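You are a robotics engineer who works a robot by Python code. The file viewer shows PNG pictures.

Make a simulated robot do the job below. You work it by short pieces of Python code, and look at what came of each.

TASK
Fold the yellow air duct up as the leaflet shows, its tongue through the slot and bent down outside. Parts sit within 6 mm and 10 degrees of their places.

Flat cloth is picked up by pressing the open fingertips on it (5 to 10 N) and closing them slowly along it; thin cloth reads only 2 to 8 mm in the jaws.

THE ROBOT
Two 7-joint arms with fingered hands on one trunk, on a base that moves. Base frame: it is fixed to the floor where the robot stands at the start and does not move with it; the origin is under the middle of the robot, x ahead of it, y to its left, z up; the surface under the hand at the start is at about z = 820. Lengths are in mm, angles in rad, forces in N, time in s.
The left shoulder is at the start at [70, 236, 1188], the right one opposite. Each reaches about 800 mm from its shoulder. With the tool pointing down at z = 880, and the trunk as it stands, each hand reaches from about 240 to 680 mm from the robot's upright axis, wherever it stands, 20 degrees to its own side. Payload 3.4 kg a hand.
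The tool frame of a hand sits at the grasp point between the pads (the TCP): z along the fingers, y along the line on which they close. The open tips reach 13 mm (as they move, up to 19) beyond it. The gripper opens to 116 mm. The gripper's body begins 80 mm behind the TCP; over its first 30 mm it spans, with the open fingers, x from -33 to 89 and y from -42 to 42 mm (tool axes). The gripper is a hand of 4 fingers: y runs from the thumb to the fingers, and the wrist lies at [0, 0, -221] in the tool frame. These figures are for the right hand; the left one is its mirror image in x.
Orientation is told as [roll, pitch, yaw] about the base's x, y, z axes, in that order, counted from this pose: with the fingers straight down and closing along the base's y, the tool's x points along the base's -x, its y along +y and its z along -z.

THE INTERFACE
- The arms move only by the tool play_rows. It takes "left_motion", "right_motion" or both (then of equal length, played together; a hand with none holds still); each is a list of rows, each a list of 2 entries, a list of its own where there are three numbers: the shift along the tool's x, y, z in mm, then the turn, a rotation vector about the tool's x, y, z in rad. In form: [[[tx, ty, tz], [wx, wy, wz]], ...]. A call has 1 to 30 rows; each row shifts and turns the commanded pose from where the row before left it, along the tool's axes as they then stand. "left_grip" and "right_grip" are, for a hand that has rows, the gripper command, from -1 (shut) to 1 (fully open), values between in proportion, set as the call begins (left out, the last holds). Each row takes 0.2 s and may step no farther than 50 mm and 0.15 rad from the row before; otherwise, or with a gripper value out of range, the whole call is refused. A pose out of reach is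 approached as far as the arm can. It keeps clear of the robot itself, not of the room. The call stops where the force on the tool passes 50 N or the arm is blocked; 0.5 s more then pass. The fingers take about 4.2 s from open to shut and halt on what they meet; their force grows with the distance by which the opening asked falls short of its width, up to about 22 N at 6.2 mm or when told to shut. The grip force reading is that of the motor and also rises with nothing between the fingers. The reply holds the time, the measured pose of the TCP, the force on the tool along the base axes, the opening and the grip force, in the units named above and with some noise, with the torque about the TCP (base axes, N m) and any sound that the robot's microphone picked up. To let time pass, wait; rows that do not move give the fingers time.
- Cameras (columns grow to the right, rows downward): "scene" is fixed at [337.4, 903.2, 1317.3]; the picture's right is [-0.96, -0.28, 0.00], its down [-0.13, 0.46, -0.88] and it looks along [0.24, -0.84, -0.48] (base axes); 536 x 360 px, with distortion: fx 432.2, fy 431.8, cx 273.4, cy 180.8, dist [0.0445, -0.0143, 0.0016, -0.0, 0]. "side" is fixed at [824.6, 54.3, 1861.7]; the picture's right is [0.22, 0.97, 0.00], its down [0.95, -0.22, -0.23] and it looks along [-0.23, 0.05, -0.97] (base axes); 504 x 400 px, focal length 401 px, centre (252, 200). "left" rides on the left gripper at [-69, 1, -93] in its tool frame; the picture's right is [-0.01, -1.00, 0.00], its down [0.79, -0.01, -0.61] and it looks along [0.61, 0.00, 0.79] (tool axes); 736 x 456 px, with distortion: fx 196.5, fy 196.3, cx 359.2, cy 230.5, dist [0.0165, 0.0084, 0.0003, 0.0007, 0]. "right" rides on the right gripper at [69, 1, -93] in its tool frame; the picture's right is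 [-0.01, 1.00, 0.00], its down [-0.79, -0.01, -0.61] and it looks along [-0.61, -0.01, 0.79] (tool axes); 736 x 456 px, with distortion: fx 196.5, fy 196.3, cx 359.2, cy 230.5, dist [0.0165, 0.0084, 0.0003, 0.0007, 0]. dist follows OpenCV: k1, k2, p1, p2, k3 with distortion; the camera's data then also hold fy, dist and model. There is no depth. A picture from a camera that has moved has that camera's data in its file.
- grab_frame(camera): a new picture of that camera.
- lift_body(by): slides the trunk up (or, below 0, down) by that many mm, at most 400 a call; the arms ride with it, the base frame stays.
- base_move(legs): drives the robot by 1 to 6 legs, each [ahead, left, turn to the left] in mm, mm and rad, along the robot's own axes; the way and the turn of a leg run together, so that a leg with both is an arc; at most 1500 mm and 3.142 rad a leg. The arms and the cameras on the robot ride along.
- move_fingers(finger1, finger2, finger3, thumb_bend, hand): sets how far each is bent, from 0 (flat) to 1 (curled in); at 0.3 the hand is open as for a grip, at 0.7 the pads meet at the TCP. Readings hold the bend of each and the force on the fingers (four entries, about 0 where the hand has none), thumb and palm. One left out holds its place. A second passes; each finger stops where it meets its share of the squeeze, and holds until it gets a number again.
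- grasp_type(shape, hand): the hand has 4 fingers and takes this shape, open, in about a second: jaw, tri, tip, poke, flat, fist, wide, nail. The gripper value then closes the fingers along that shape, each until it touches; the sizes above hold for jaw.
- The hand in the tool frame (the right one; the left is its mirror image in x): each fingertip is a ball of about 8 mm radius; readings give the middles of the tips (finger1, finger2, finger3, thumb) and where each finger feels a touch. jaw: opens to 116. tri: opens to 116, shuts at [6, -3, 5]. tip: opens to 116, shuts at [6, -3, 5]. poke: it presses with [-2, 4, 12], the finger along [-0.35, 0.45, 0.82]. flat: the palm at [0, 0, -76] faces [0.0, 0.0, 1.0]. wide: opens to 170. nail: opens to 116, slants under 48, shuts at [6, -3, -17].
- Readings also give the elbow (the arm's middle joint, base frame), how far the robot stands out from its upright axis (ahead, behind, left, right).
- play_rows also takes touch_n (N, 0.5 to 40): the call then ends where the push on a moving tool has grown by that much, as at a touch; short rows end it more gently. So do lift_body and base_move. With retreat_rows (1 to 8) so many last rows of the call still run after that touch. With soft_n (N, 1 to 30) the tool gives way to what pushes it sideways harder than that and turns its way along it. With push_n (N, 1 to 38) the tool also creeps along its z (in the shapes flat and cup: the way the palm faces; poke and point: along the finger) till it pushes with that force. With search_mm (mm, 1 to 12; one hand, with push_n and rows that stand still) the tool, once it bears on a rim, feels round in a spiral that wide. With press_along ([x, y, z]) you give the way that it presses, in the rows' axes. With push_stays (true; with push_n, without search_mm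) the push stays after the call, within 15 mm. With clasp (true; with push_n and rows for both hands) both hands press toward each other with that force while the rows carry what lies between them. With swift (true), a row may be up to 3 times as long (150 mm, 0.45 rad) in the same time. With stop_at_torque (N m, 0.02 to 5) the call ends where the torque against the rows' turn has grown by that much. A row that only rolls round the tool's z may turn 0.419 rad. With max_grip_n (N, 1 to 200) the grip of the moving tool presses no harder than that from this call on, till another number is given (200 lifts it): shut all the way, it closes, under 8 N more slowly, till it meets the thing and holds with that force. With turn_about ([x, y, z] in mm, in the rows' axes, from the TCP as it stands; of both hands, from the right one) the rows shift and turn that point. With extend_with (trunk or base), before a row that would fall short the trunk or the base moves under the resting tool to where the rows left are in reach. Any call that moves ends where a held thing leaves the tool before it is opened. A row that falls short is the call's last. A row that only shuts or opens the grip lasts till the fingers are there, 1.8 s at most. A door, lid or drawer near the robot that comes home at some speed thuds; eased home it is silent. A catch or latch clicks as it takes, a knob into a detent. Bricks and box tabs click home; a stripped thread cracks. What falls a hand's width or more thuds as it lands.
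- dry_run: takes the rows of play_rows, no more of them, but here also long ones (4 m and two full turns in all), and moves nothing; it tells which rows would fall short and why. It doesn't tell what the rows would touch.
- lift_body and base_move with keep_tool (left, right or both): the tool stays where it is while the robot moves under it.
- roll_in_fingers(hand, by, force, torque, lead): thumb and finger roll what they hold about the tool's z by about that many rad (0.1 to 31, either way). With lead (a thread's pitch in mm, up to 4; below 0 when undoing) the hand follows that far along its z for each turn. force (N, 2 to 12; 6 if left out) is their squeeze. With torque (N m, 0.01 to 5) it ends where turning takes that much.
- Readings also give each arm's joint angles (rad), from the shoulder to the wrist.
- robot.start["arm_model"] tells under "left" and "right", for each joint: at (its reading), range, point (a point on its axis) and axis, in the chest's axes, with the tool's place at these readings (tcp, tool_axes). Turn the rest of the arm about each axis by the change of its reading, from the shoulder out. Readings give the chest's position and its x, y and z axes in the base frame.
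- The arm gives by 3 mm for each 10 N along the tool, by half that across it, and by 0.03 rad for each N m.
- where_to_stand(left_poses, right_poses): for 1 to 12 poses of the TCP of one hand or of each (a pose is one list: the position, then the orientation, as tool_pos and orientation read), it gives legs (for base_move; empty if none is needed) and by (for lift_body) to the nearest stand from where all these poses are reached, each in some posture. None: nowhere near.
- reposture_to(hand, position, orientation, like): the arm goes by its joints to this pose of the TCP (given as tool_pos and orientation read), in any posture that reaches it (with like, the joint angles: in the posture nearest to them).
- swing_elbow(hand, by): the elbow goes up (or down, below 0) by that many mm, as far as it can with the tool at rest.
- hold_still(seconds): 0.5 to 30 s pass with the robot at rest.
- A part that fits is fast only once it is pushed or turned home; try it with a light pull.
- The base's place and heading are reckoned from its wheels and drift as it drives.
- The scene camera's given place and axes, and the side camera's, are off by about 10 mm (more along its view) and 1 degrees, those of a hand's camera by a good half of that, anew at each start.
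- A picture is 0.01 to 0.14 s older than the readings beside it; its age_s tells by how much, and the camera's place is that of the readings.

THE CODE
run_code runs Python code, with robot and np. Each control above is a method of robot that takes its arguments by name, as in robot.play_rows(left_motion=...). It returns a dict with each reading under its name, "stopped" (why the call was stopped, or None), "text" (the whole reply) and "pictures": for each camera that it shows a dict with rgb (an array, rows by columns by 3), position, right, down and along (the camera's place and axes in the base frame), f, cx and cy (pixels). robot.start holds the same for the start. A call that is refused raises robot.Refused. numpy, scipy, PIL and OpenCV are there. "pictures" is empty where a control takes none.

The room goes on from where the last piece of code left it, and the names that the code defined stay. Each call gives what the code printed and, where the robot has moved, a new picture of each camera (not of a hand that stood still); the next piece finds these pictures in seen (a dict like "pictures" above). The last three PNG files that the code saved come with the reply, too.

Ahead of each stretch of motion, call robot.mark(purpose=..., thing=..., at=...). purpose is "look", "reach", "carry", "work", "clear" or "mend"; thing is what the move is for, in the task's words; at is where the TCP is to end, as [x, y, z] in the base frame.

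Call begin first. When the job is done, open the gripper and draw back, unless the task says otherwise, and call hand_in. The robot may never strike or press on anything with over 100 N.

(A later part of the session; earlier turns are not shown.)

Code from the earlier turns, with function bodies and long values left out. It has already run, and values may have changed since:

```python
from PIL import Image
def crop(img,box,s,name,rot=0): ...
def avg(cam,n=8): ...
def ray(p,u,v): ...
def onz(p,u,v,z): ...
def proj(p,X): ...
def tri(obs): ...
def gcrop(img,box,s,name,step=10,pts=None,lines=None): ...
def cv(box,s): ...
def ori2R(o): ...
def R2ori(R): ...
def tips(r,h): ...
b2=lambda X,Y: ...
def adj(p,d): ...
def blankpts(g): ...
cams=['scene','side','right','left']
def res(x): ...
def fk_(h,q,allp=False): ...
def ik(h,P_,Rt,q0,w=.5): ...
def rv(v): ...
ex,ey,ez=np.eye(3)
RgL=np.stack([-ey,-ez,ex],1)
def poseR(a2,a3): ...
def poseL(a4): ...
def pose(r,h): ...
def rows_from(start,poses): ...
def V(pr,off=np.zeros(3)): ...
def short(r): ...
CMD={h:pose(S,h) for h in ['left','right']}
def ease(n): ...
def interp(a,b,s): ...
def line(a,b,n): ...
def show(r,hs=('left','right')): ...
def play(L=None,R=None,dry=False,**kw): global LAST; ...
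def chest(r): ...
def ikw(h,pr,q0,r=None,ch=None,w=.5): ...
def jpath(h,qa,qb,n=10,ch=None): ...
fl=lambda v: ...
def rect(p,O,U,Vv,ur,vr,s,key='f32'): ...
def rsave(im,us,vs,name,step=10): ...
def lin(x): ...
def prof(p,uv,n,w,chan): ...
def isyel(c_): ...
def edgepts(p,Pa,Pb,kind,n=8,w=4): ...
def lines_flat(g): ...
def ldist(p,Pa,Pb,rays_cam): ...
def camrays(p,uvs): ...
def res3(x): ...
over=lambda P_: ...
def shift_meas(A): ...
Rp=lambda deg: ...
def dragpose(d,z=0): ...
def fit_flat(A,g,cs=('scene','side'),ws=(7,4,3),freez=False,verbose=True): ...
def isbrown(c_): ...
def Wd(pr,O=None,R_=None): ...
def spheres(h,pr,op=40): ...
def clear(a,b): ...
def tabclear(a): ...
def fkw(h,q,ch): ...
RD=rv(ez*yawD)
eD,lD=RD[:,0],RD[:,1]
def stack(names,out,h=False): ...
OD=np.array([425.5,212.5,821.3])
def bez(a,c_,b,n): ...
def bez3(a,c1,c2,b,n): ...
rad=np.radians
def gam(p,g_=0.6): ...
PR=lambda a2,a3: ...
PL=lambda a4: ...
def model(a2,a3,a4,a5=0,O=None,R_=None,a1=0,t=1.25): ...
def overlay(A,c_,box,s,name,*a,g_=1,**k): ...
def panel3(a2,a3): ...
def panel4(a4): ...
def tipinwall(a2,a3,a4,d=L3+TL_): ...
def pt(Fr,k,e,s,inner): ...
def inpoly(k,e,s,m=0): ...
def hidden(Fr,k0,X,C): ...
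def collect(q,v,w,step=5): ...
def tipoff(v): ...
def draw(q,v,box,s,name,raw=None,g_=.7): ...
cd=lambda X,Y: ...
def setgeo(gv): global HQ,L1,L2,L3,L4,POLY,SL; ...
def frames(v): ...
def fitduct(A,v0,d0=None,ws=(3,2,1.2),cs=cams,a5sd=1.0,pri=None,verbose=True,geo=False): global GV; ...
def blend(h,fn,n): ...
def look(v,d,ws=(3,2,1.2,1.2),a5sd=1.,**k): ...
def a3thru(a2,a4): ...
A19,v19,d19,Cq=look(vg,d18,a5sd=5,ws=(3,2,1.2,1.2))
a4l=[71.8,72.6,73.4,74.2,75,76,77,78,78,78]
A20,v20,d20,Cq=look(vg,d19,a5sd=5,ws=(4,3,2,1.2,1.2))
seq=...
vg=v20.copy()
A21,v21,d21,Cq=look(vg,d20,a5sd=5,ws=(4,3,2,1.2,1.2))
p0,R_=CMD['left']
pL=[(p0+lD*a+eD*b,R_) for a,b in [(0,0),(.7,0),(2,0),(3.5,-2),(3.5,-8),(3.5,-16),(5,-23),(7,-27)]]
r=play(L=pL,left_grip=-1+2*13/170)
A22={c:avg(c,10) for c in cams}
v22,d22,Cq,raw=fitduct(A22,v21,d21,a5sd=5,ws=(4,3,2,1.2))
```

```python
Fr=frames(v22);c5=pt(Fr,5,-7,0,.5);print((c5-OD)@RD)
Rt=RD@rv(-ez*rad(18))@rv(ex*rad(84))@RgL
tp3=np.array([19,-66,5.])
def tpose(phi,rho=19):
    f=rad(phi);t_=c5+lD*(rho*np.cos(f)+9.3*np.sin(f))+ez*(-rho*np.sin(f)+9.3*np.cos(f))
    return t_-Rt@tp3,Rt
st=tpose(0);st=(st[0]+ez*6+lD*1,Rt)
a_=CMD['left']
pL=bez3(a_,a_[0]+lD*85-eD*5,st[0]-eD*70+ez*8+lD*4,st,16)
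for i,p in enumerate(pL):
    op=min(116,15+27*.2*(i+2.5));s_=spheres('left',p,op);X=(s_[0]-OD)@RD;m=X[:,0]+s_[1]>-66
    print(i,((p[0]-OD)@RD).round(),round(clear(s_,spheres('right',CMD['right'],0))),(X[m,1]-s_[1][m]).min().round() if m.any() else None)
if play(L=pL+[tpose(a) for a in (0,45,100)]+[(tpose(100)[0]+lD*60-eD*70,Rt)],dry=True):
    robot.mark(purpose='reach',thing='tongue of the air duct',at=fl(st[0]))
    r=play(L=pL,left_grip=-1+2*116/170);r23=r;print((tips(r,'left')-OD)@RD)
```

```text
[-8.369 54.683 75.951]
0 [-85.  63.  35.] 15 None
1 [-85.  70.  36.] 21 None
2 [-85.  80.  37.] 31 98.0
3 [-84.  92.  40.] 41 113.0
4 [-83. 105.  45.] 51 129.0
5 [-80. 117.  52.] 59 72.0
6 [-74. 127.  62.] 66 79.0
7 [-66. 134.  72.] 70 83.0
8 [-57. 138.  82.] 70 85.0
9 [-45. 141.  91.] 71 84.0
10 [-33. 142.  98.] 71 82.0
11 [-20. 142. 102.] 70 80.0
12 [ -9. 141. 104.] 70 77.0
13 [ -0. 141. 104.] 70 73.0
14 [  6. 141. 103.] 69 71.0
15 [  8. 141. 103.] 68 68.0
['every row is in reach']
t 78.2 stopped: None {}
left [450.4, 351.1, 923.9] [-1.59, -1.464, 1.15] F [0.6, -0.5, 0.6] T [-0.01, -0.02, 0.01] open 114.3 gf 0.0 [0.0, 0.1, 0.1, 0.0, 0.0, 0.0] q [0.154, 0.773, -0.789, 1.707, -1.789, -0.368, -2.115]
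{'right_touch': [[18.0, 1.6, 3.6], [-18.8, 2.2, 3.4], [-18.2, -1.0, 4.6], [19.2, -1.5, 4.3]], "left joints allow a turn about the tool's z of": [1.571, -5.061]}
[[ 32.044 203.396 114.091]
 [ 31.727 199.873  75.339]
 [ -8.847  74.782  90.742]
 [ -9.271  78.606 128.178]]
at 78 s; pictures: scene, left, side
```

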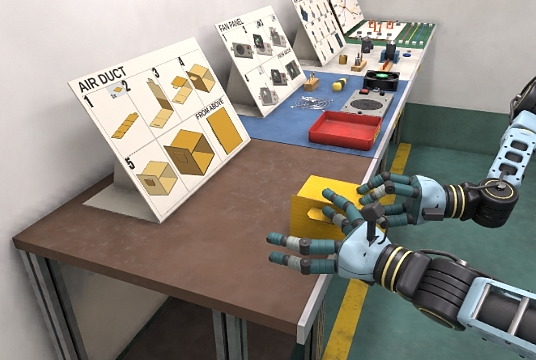

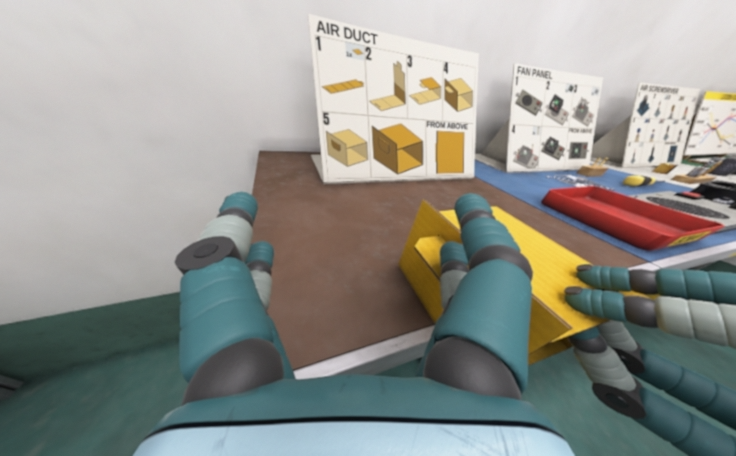

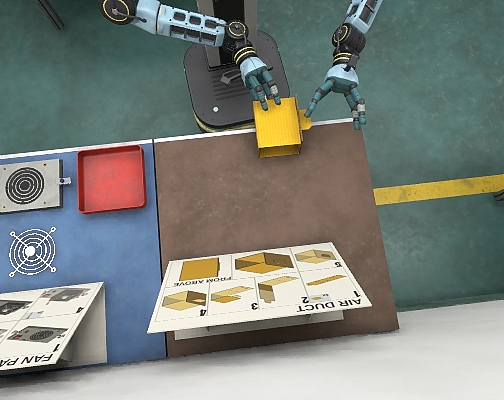

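```python
pL=[(st[0]-ez*2,Rt),tpose(0)]+[tpose(a) for a in (12,25,38,51,64,76,86,93,98,101,101,101,101)]
robot.mark(purpose='work',thing='tongue of the air duct',at=fl(pL[-1][0]))
r=play(L=pL);r24=r;show(r,['right']);print((tips(r,'left')-OD)@RD)
A24={c:avg(c,10) for c in cams}
gcrop(gam(A24['left'],.6),(380,130,620,370),4,'a.png',20)
gcrop(gam(A24['scene'],.8),(272,165,382,262),7,'c1.png',10);gcrop(gam(A24['side'],.8),(245,80,335,165),8,'c2.png',10);stack(['c1.png','c2.png'],'c.png',True)
```

```text
t 81.7 stopped: None {}
left [449.6, 339.0, 889.4] [-1.596, -1.465, 1.157] F [1.3, 7.1, 1.6] T [-0.02, 0.01, 0.0] open 114.3 gf 0.1 [0.0, 0.1, 6.9, 0.1, 0.0, 0.0] q [0.202, 0.709, -0.888, 1.573, -1.902, -0.449, -2.016]
{'left_mean force': [0.97, 5.52, 2.0], 'left_touch': [None, None, [22.7, -69.7, 12.5], None], 'right_mean force': [-0.6, -3.57, 1.44], 'right_touch': [[18.0, 0.9, 4.0], [-19.4, 1.1, 4.0], [-17.9, -1.3, 4.4], [19.5, -2.3, 4.0]], "left joints allow a turn about the tool's z of": [1.571, -5.061]}
t 81.7 stopped: None {}
right [371.1, 204.6, 896.0] [-1.572, -0.009, 1.786] F [-0.9, -4.5, 1.8] T [-0.01, 0.01, -0.17] open 0.6 gf 22.3 [19.2, 21.0, 21.6, 0.0, 20.0, 0.0] q [0.269, 0.367, -1.293, 1.637, -1.337, -1.019, -1.319]
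{'left_mean force': [0.97, 5.52, 2.0], 'left_touch': [None, None, [22.7, -69.7, 12.5], None], 'right_mean force': [-0.6, -3.57, 1.44], 'right_touch': [[18.0, 0.9, 4.0], [-19.4, 1.1, 4.0], [-17.9, -1.3, 4.4], [19.5, -2.3, 4.0]], "left joints allow a turn about the tool's z of": [1.571, -5.061]}
[[ 32.72  191.31   79.662]
 [ 32.442 187.817  40.907]
 [ -6.146  65.226  56.061]
 [ -8.478  66.466  93.615]]
at 82 s; pictures: scene, left, side, a.png, c.png
```

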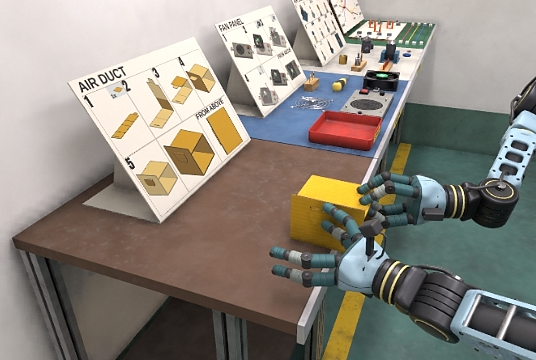

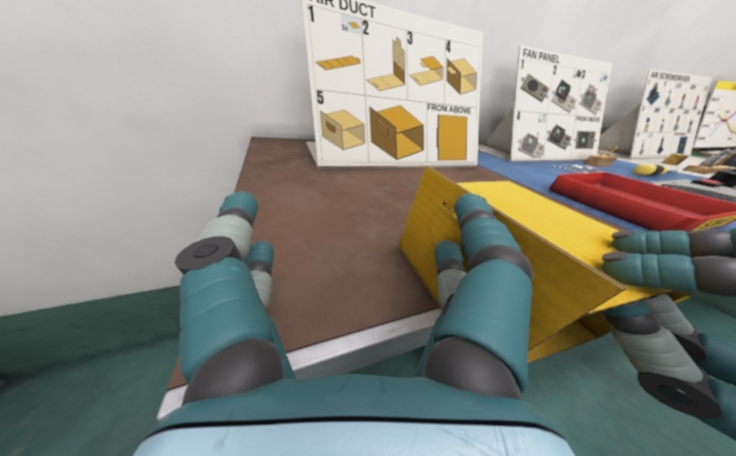

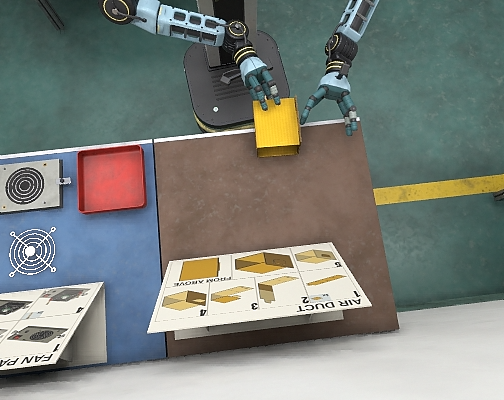

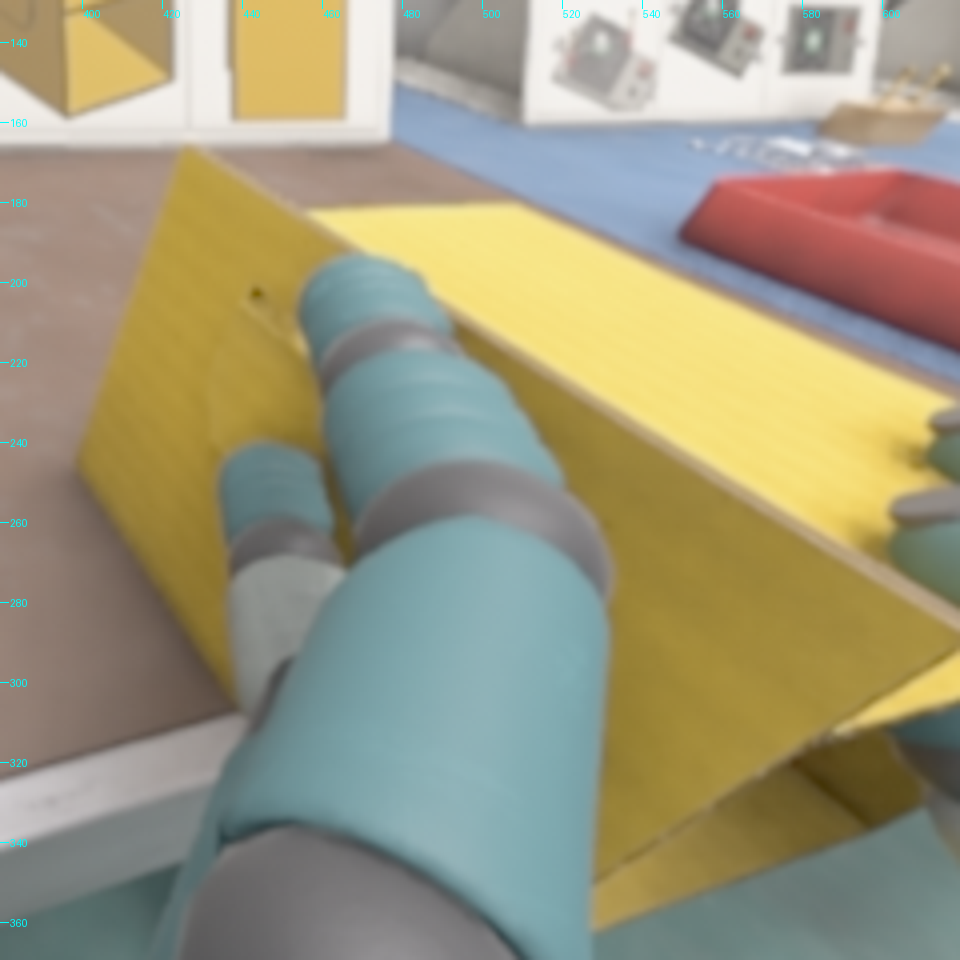

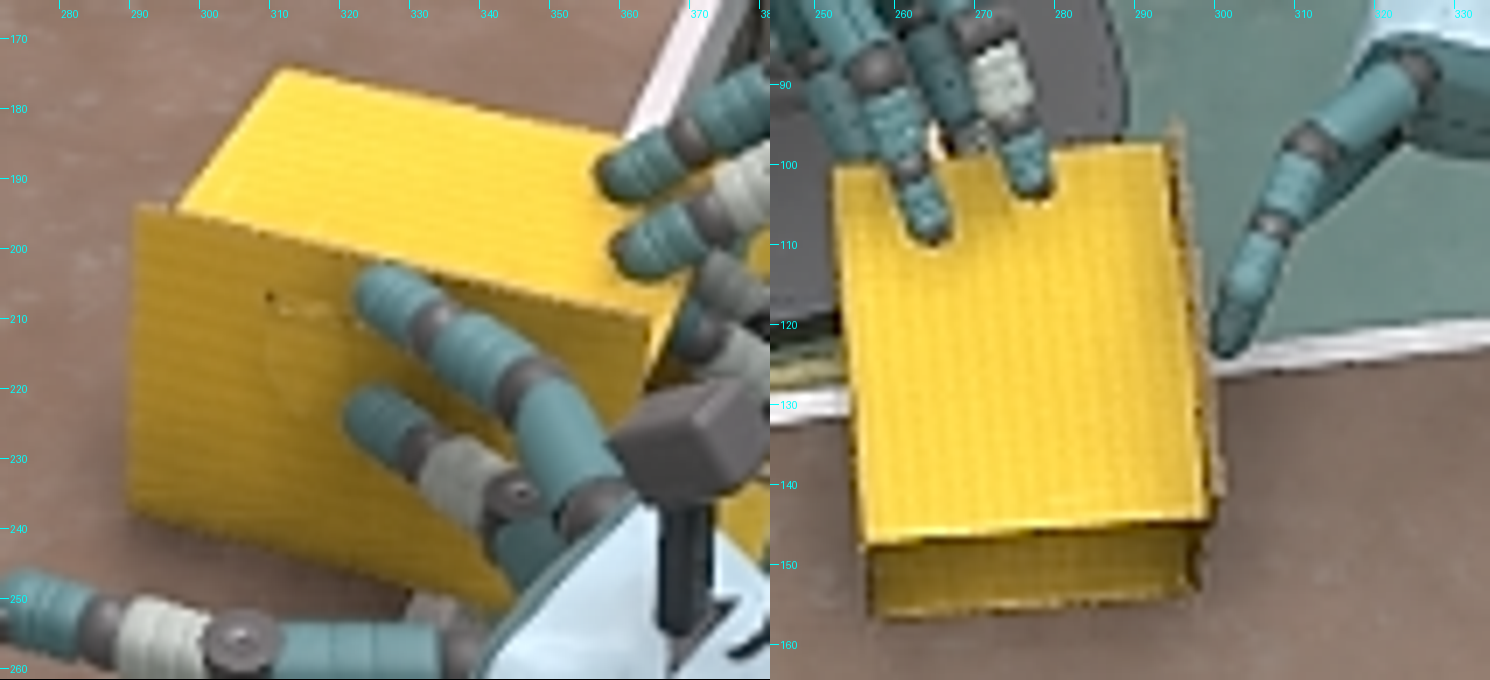

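```python
a_=CMD['left'];b_=(a_[0]+lD*14-eD*75,Rt)
pL=bez(a_,a_[0]+lD*22-eD*4,b_,8)
robot.mark(purpose='clear',thing='tongue of the air duct',at=fl(b_[0]))
r=play(L=pL);r25=r;show(r,['right'])
A25={c:avg(c,16) for c in cams}
vg=v22.copy();vg[9]=85
v25,d25,Cq,raw=fitduct(A25,vg,d22,a5sd=10,ws=(4,3,2,1.2))
gcrop(gam(A25['left'],.7),(390,110,560,280),5,'a1.png',10);draw(Cq['left'],v25,(390,110,560,280),5,'a2.png',raw['left']);stack(['a1.png','a2.png'],'a.png',True)
gcrop(gam(A25['scene'],.8),(272,165,382,262),7,'c1.png',10);gcrop(gam(A25['side'],.8),(245,80,335,165),8,'c2.png',10);stack(['c1.png','c2.png'],'c.png',True)
```

```text
t 83.9 stopped: None {}
left [374.9, 359.7, 889.4] [-1.582, -1.466, 1.142] F [0.5, 0.0, -0.3] T [-0.01, -0.01, 0.0] open 114.0 gf 0.0 [0.1, 0.0, 0.0, 0.0, 0.0, 0.1] q [-0.016, 0.878, -0.859, 1.787, -1.876, -0.569, -2.07]
{'right_touch': [[18.1, 1.3, 3.9], [-19.2, 2.0, 4.2], [-19.1, -0.9, 3.7], [18.9, -1.5, 3.9]], "left joints allow a turn about the tool's z of": [1.571, -5.061]}
t 83.9 stopped: None {}
right [371.0, 206.8, 896.5] [-1.572, -0.011, 1.792] F [-0.6, -0.2, 0.9] T [-0.05, -0.01, -0.07] open 0.6 gf 21.8 [18.5, 22.1, 22.0, 0.1, 19.8, 0.1] q [0.271, 0.368, -1.293, 1.635, -1.337, -1.012, -1.319]
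{'right_touch': [[18.1, 1.3, 3.9], [-19.2, 2.0, 4.2], [-19.1, -0.9, 3.7], [18.9, -1.5, 3.9]], "left joints allow a turn about the tool's z of": [1.571, -5.061]}
{'scene': 117, 'side': 136, 'right': 90, 'left': 122} 0.48 [431.369 266.278 820.647   0.009  -0.006   0.007  88.307  92.358  90.929  45.591] [ 0.997 -3.829 -1.483 -0.007 -0.003  0.003  1.509 -0.155  0.354 -0.004 -0.006  0.005] [  1.2  92.9 202.9 278.1]
at 84 s; pictures: scene, left, side, a.png, c.png
```

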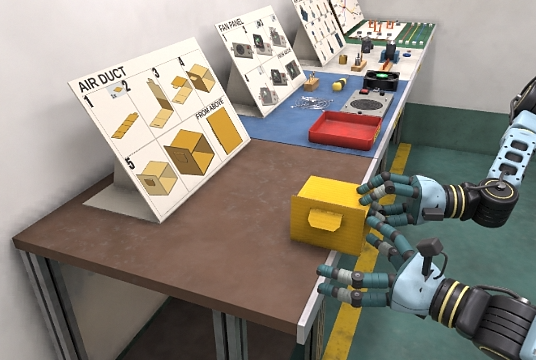

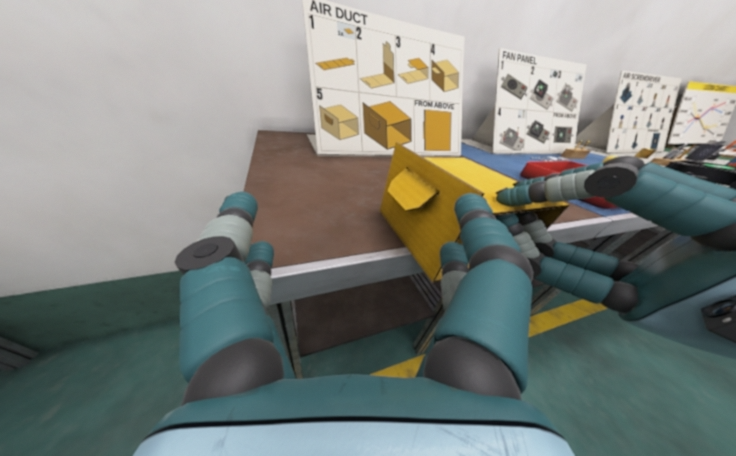

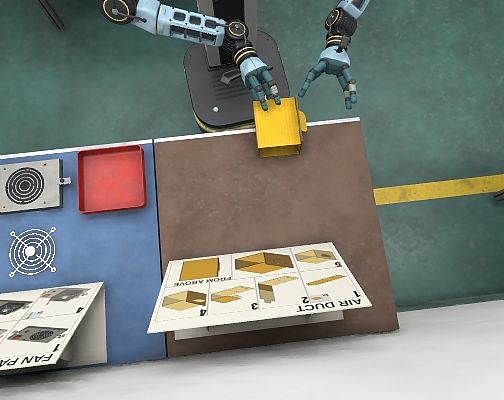

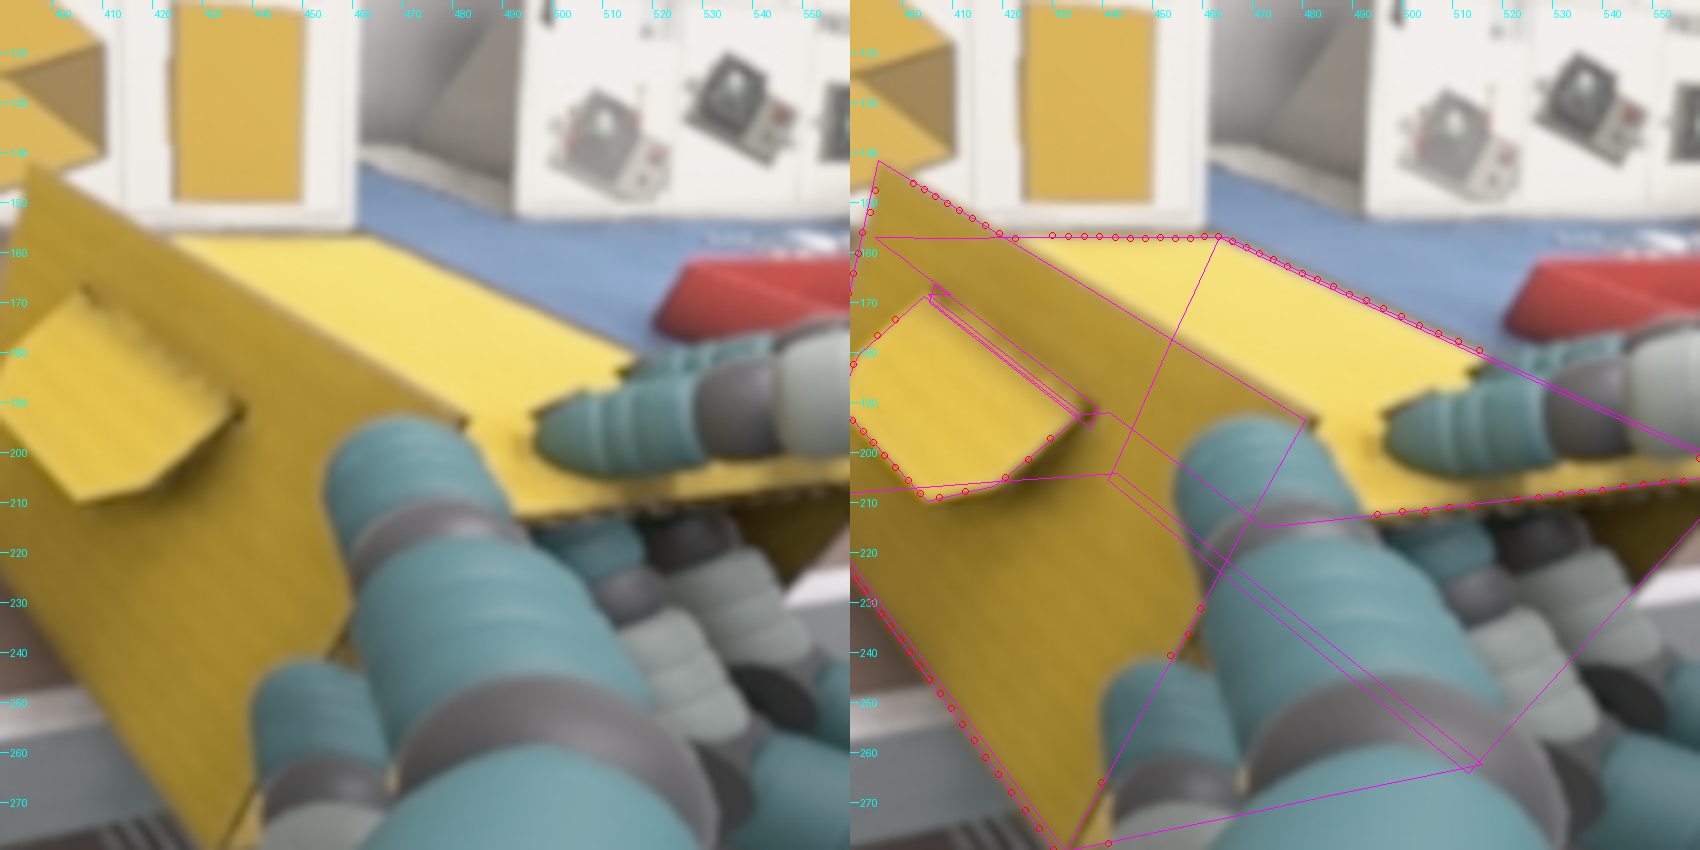

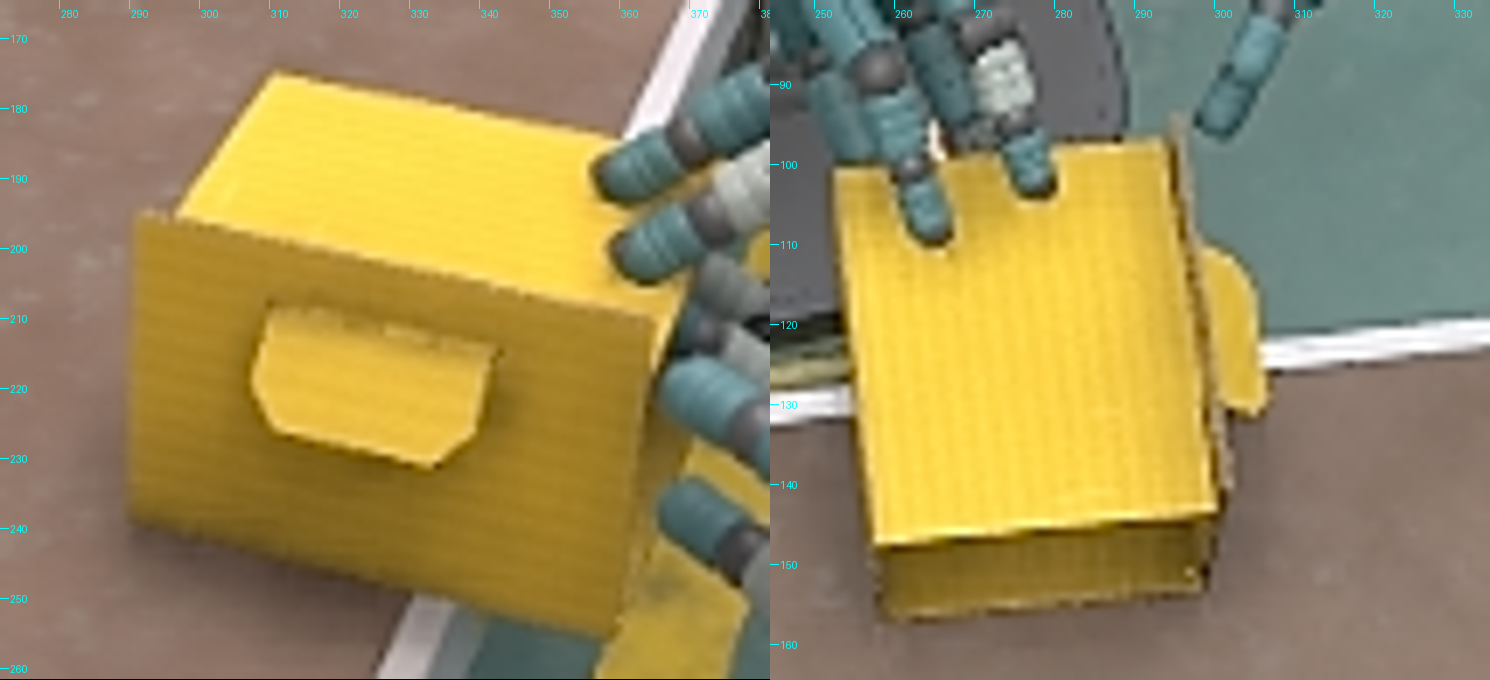

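```python
Fr=frames(v25);c5=pt(Fr,5,-14,0,.5);print((c5-OD)@RD)
a_=CMD['left'];s0=tpose(30,15)
pL=bez(a_,s0[0]+lD*6+ez*3-eD*45,s0,8)[:-1]+[tpose(a,15) for a in (32,44,56,68,75,75,75)]
robot.mark(purpose='work',thing='tongue of the air duct',at=fl(tpose(100,15)[0]))
r=play(L=pL)
def tong(n=10,v=None):
    A={c:avg(c,n) for c in cams};return A
for i in range(3):
    r=robot.hold_still(seconds=2);print(r['t'],r['left_mean force'],r['left_finger forces'],r['left_touch'],r['right_mean force'],r.get('heard'))
LAST=r
```

```text
[-15.528  54.854  74.28 ]
t 86.7 stopped: None {}
left [441.7, 345.2, 894.9] [-1.588, -1.462, 1.148] F [-0.2, 1.0, 1.2] T [-0.02, 0.02, -0.03] open 114.4 gf 0.0 [0.0, 0.1, 1.8, 0.0, 0.1, 0.1] q [0.178, 0.745, -0.873, 1.618, -1.885, -0.447, -2.025]
{'left_mean force': [-0.26, 1.72, 1.06], 'left_touch': [None, None, [23.0, -72.0, 11.8], None], 'right_mean force': [-0.29, -0.65, 1.39], 'right_touch': [[18.8, 1.1, 4.0], [-19.4, 1.9, 4.3], [-17.5, -1.0, 3.8], [18.7, -2.4, 3.2]], "left joints allow a turn about the tool's z of": [1.571, -5.061]}
88.7 [0.87, 1.85, 0.29] [0.0, 0.1, 1.6, 0.0, 0.0, 0.1] [None, None, [23.8, -72.3, 10.1], None] [-0.77, -1.12, 1.1] None
90.7 [1.04, 1.67, -0.23] [0.0, 0.1, 1.6, 0.0, 0.1, 0.0] [None, None, [23.1, -73.3, 9.3], None] [-0.9, -1.93, 1.18] None
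92.7 [0.37, 1.4, -0.22] [0.1, 0.1, 1.5, 0.1, 0.1, 0.0] [None, None, [22.9, -73.6, 10.3], None] [-0.82, -1.71, 1.59] None
at 93 s; pictures: scene, left, side
```

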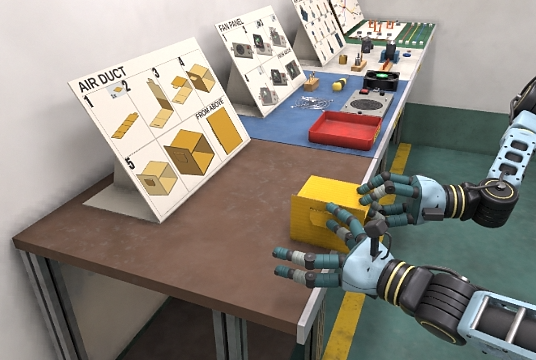

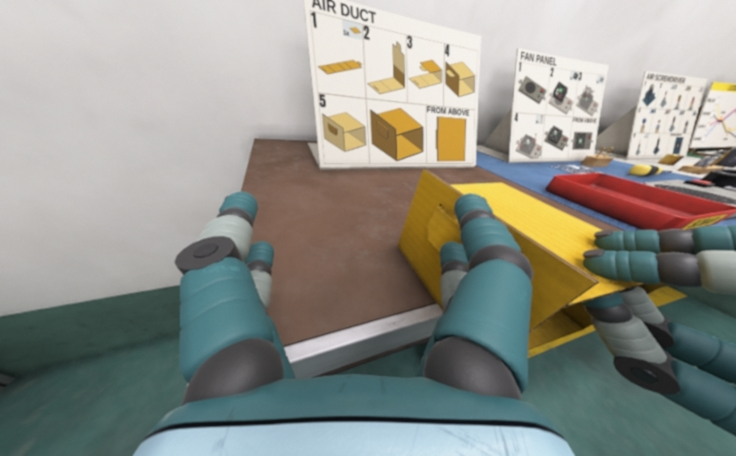

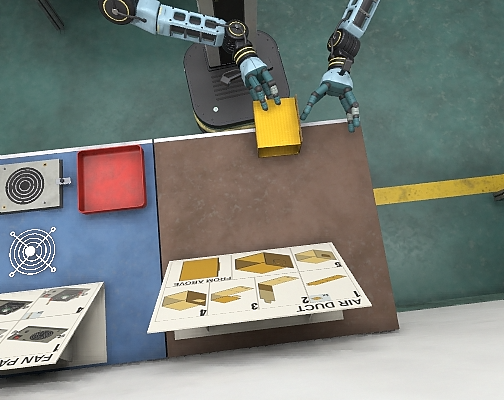

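```python
A26={c:avg(c,10) for c in cams};vg=v25.copy();vg[9]=75
v26,d26,Cq,raw=fitduct(A26,vg,d25,a5sd=10,ws=(3,2,1.2))
p90=tpose(90,15)[0]
r=play(L=[tpose(83,15),(p90,Rt)]+[(p90-lD*a,Rt) for a in (2.5,5,7,8.5,9.5,9.5,9.5)]);show(r,['right'])
r=robot.hold_still(seconds=12);print(r['t'],r['left_mean force'],r['left_finger forces'],r['left_touch'],r['right_mean force'],r['right_torque'],r.get('heard'))
A27={c:avg(c,10) for c in cams};vg=v26.copy();vg[9]=91
v27,d27,Cq,raw=fitduct(A27,vg,d26,a5sd=3,ws=(4,3,2,1.2))
gcrop(gam(A27['left'],.6),(380,130,620,370),4,'a.png',20)
gcrop(gam(A27['scene'],.8),(272,165,382,262),7,'c1.png',10);gcrop(gam(A27['side'],.8),(245,80,335,165),8,'c2.png',10);stack(['c1.png','c2.png'],'c.png',True)
```

```text
{'scene': 89, 'side': 118, 'right': 90, 'left': 86} 0.55 [431.814 266.188 820.964   0.012  -0.01    0.001  88.317  92.004  90.537  75.   ] [ 1.178 -3.617 -1.281 -0.006 -0.004  0.002 -0.383 -1.706  0.579 -0.007 -0.004  0.006] [  1.2  92.9 202.9 278.1]
t 95.3 stopped: None {}
left [442.3, 336.8, 892.4] [-1.577, -1.468, 1.138] F [1.9, 10.1, 1.2] T [0.08, -0.01, -0.04] open 114.0 gf 0.0 [0.0, 0.0, 10.3, 0.1, 0.0, 0.0] q [0.169, 0.716, -0.867, 1.616, -1.874, -0.44, -2.065]
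{'left_mean force': [1.46, 8.99, 0.91], 'left_touch': [None, None, [23.5, -69.3, 11.2], None], 'right_mean force': [-0.53, -7.44, 1.67], 'right_touch': [[17.9, 0.9, 4.1], [-18.5, 1.5, 4.5], [-17.6, -1.6, 4.6], [18.9, -1.1, 3.1]], "left joints allow a turn about the tool's z of": [1.571, -5.061]}
t 95.3 stopped: None {}
right [370.4, 203.4, 895.7] [-1.572, -0.006, 1.78] F [-0.3, -8.4, 1.7] T [-0.1, -0.04, -0.34] open 1.4 gf 22.0 [20.5, 21.2, 20.7, 0.0, 22.5, 0.1] q [0.267, 0.367, -1.292, 1.635, -1.337, -1.025, -1.323]
{'left_mean force': [1.46, 8.99, 0.91], 'left_touch': [None, None, [23.5, -69.3, 11.2], None], 'right_mean force': [-0.53, -7.44, 1.67], 'right_touch': [[17.9, 0.9, 4.1], [-18.5, 1.5, 4.5], [-17.6, -1.6, 4.6], [18.9, -1.1, 3.1]], "left joints allow a turn about the tool's z of": [1.571, -5.061]}
107.3 [5.74, 13.28, 0.36] [0.0, 0.0, 14.5, 0.1, 0.0, 0.0] [None, None, [22.2, -73.1, 9.5], None] [-4.98, -12.61, 2.59] [-0.01, -0.04, -0.36] None
{'scene': 88, 'side': 100, 'right': 96, 'left': 87} 0.53 [432.459 260.211 821.134   0.011  -0.013  -0.034  88.363  92.148  91.563  91.   ] [ 1.633 -4.217 -1.67  -0.01  -0.006  0.002 -0.542 -0.215  0.278 -0.007 -0.006  0.007] [  1.2  92.9 202.9 278.1]
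at 107 s; pictures: scene, right, left, side, a.png, c.png
```

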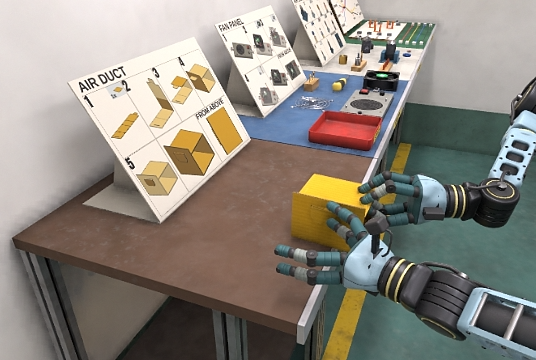

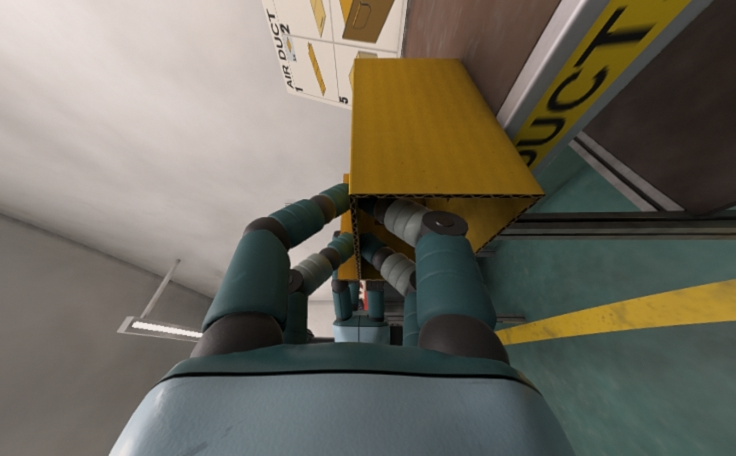

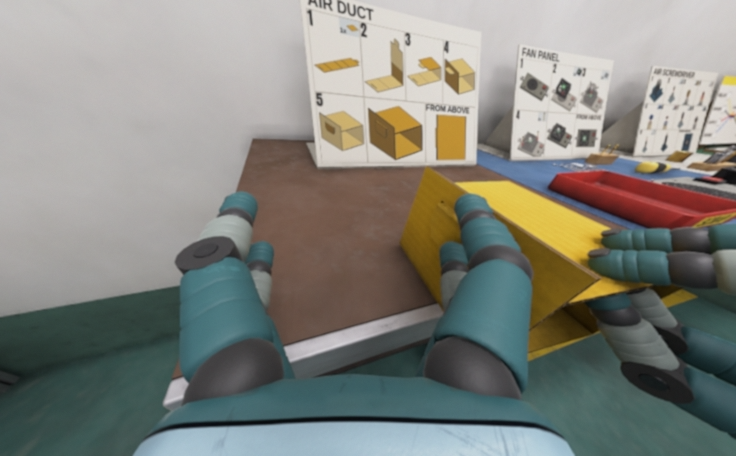

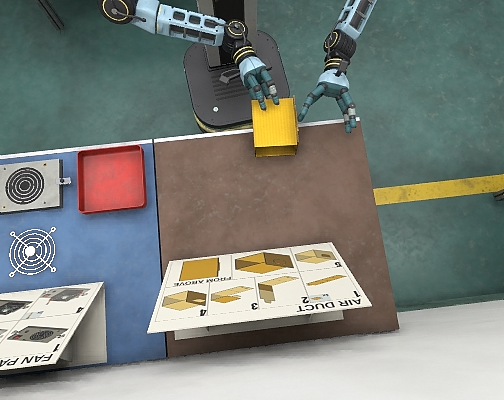

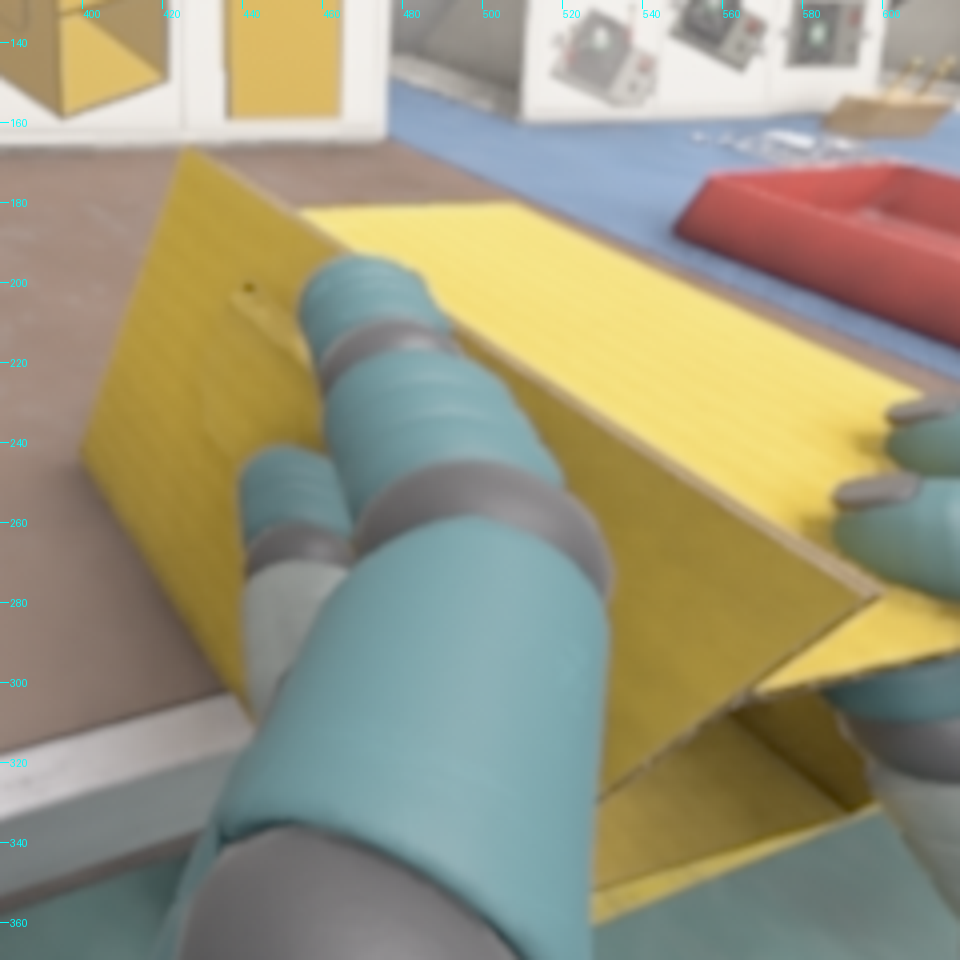

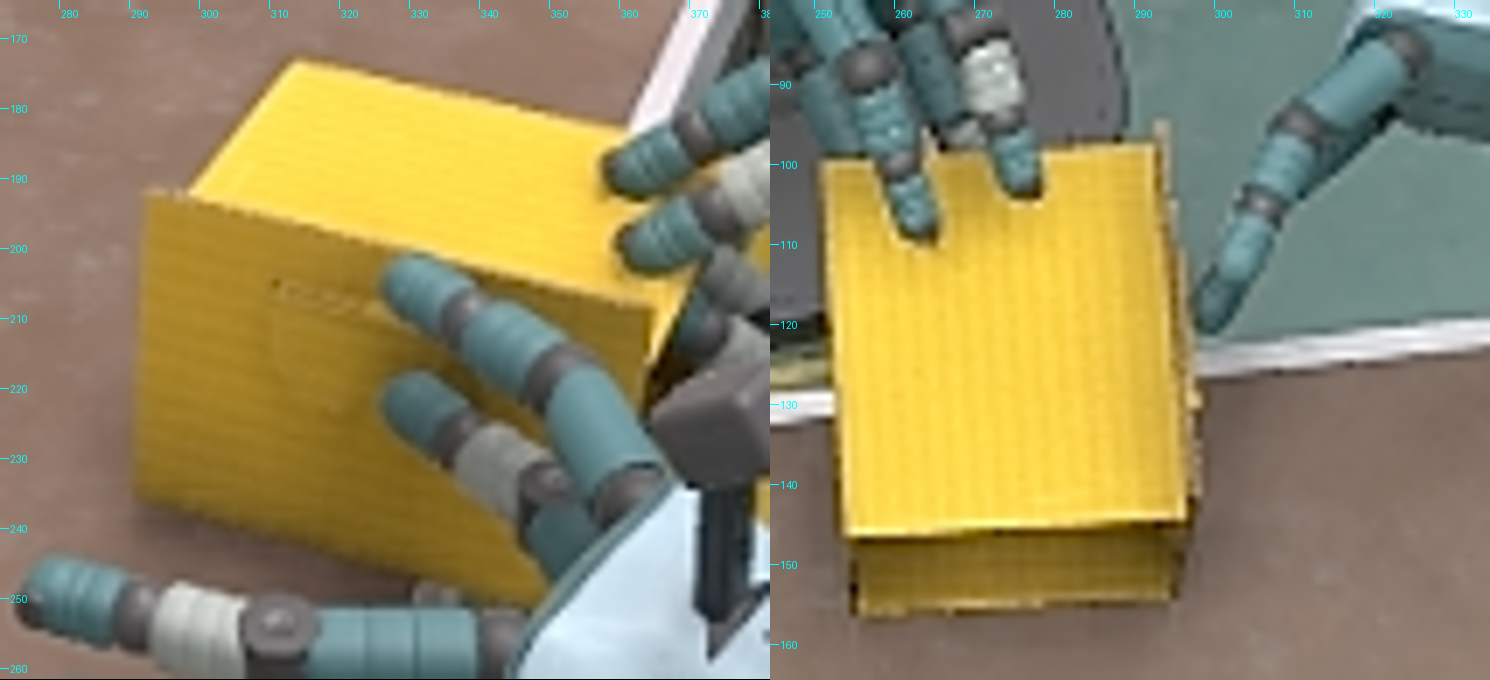

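```python
a_=CMD['left'];b_=(p90+lD*20,Rt)
robot.mark(purpose='clear',thing='tongue of the air duct',at=fl(b_[0]))
r=play(L=line(a_,b_,6));show(r,['right'])
A28={c:avg(c,10) for c in cams};vg=v25.copy();vg[9]=55
v28,d28,Cq,raw=fitduct(A28,vg,d26,a5sd=20,ws=(4,3,2,1.2))
gcrop(gam(A28['left'],.7),(380,140,550,310),5,'a1.png',10);draw(Cq['left'],v28,(380,140,550,310),5,'a2.png',raw['left']);stack(['a1.png','a2.png'],'a.png',True)
gcrop(gam(A28['scene'],.8),(272,165,382,262),7,'c1.png',10);gcrop(gam(A28['side'],.8),(245,80,335,165),8,'c2.png',10);stack(['c1.png','c2.png'],'c.png',True)
```

```text
t 109.1 stopped: None {}
left [444.3, 361.0, 894.1] [-1.57, -1.463, 1.127] F [0.2, -0.6, -0.6] T [0.01, 0.0, 0.0] open 114.3 gf 0.1 [0.0, 0.0, 0.1, 0.0, 0.0, 0.0] q [0.197, 0.787, -0.897, 1.602, -1.918, -0.468, -1.948]
{'right_touch': [[17.8, 0.9, 3.8], [-19.6, 3.0, 3.9], [-17.7, -0.8, 4.3], [18.4, -1.4, 4.3]], "left joints allow a turn about the tool's z of": [1.571, -4.887]}
t 109.1 stopped: None {}
right [370.1, 207.0, 895.6] [-1.573, -0.012, 1.792] F [-1.0, -0.9, 0.6] T [-0.05, -0.03, -0.04] open 0.9 gf 22.1 [17.2, 23.4, 22.9, 0.0, 18.7, 0.0] q [0.271, 0.368, -1.293, 1.637, -1.337, -1.014, -1.319]
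{'right_touch': [[17.8, 0.9, 3.8], [-19.6, 3.0, 3.9], [-17.7, -0.8, 4.3], [18.4, -1.4, 4.3]], "left joints allow a turn about the tool's z of": [1.571, -4.887]}
{'scene': 101, 'side': 135, 'right': 88, 'left': 92} 0.51 [431.175 266.468 820.801   0.011  -0.007   0.008  88.326  92.307  91.69   52.42 ] [ 1.772 -4.13  -2.624 -0.008 -0.004  0.006  1.327 -0.601  2.139 -0.003 -0.009  0.007] [  1.2  92.9 202.9 278.1]
at 109 s; pictures: scene, right, left, side, a.png, c.png
```

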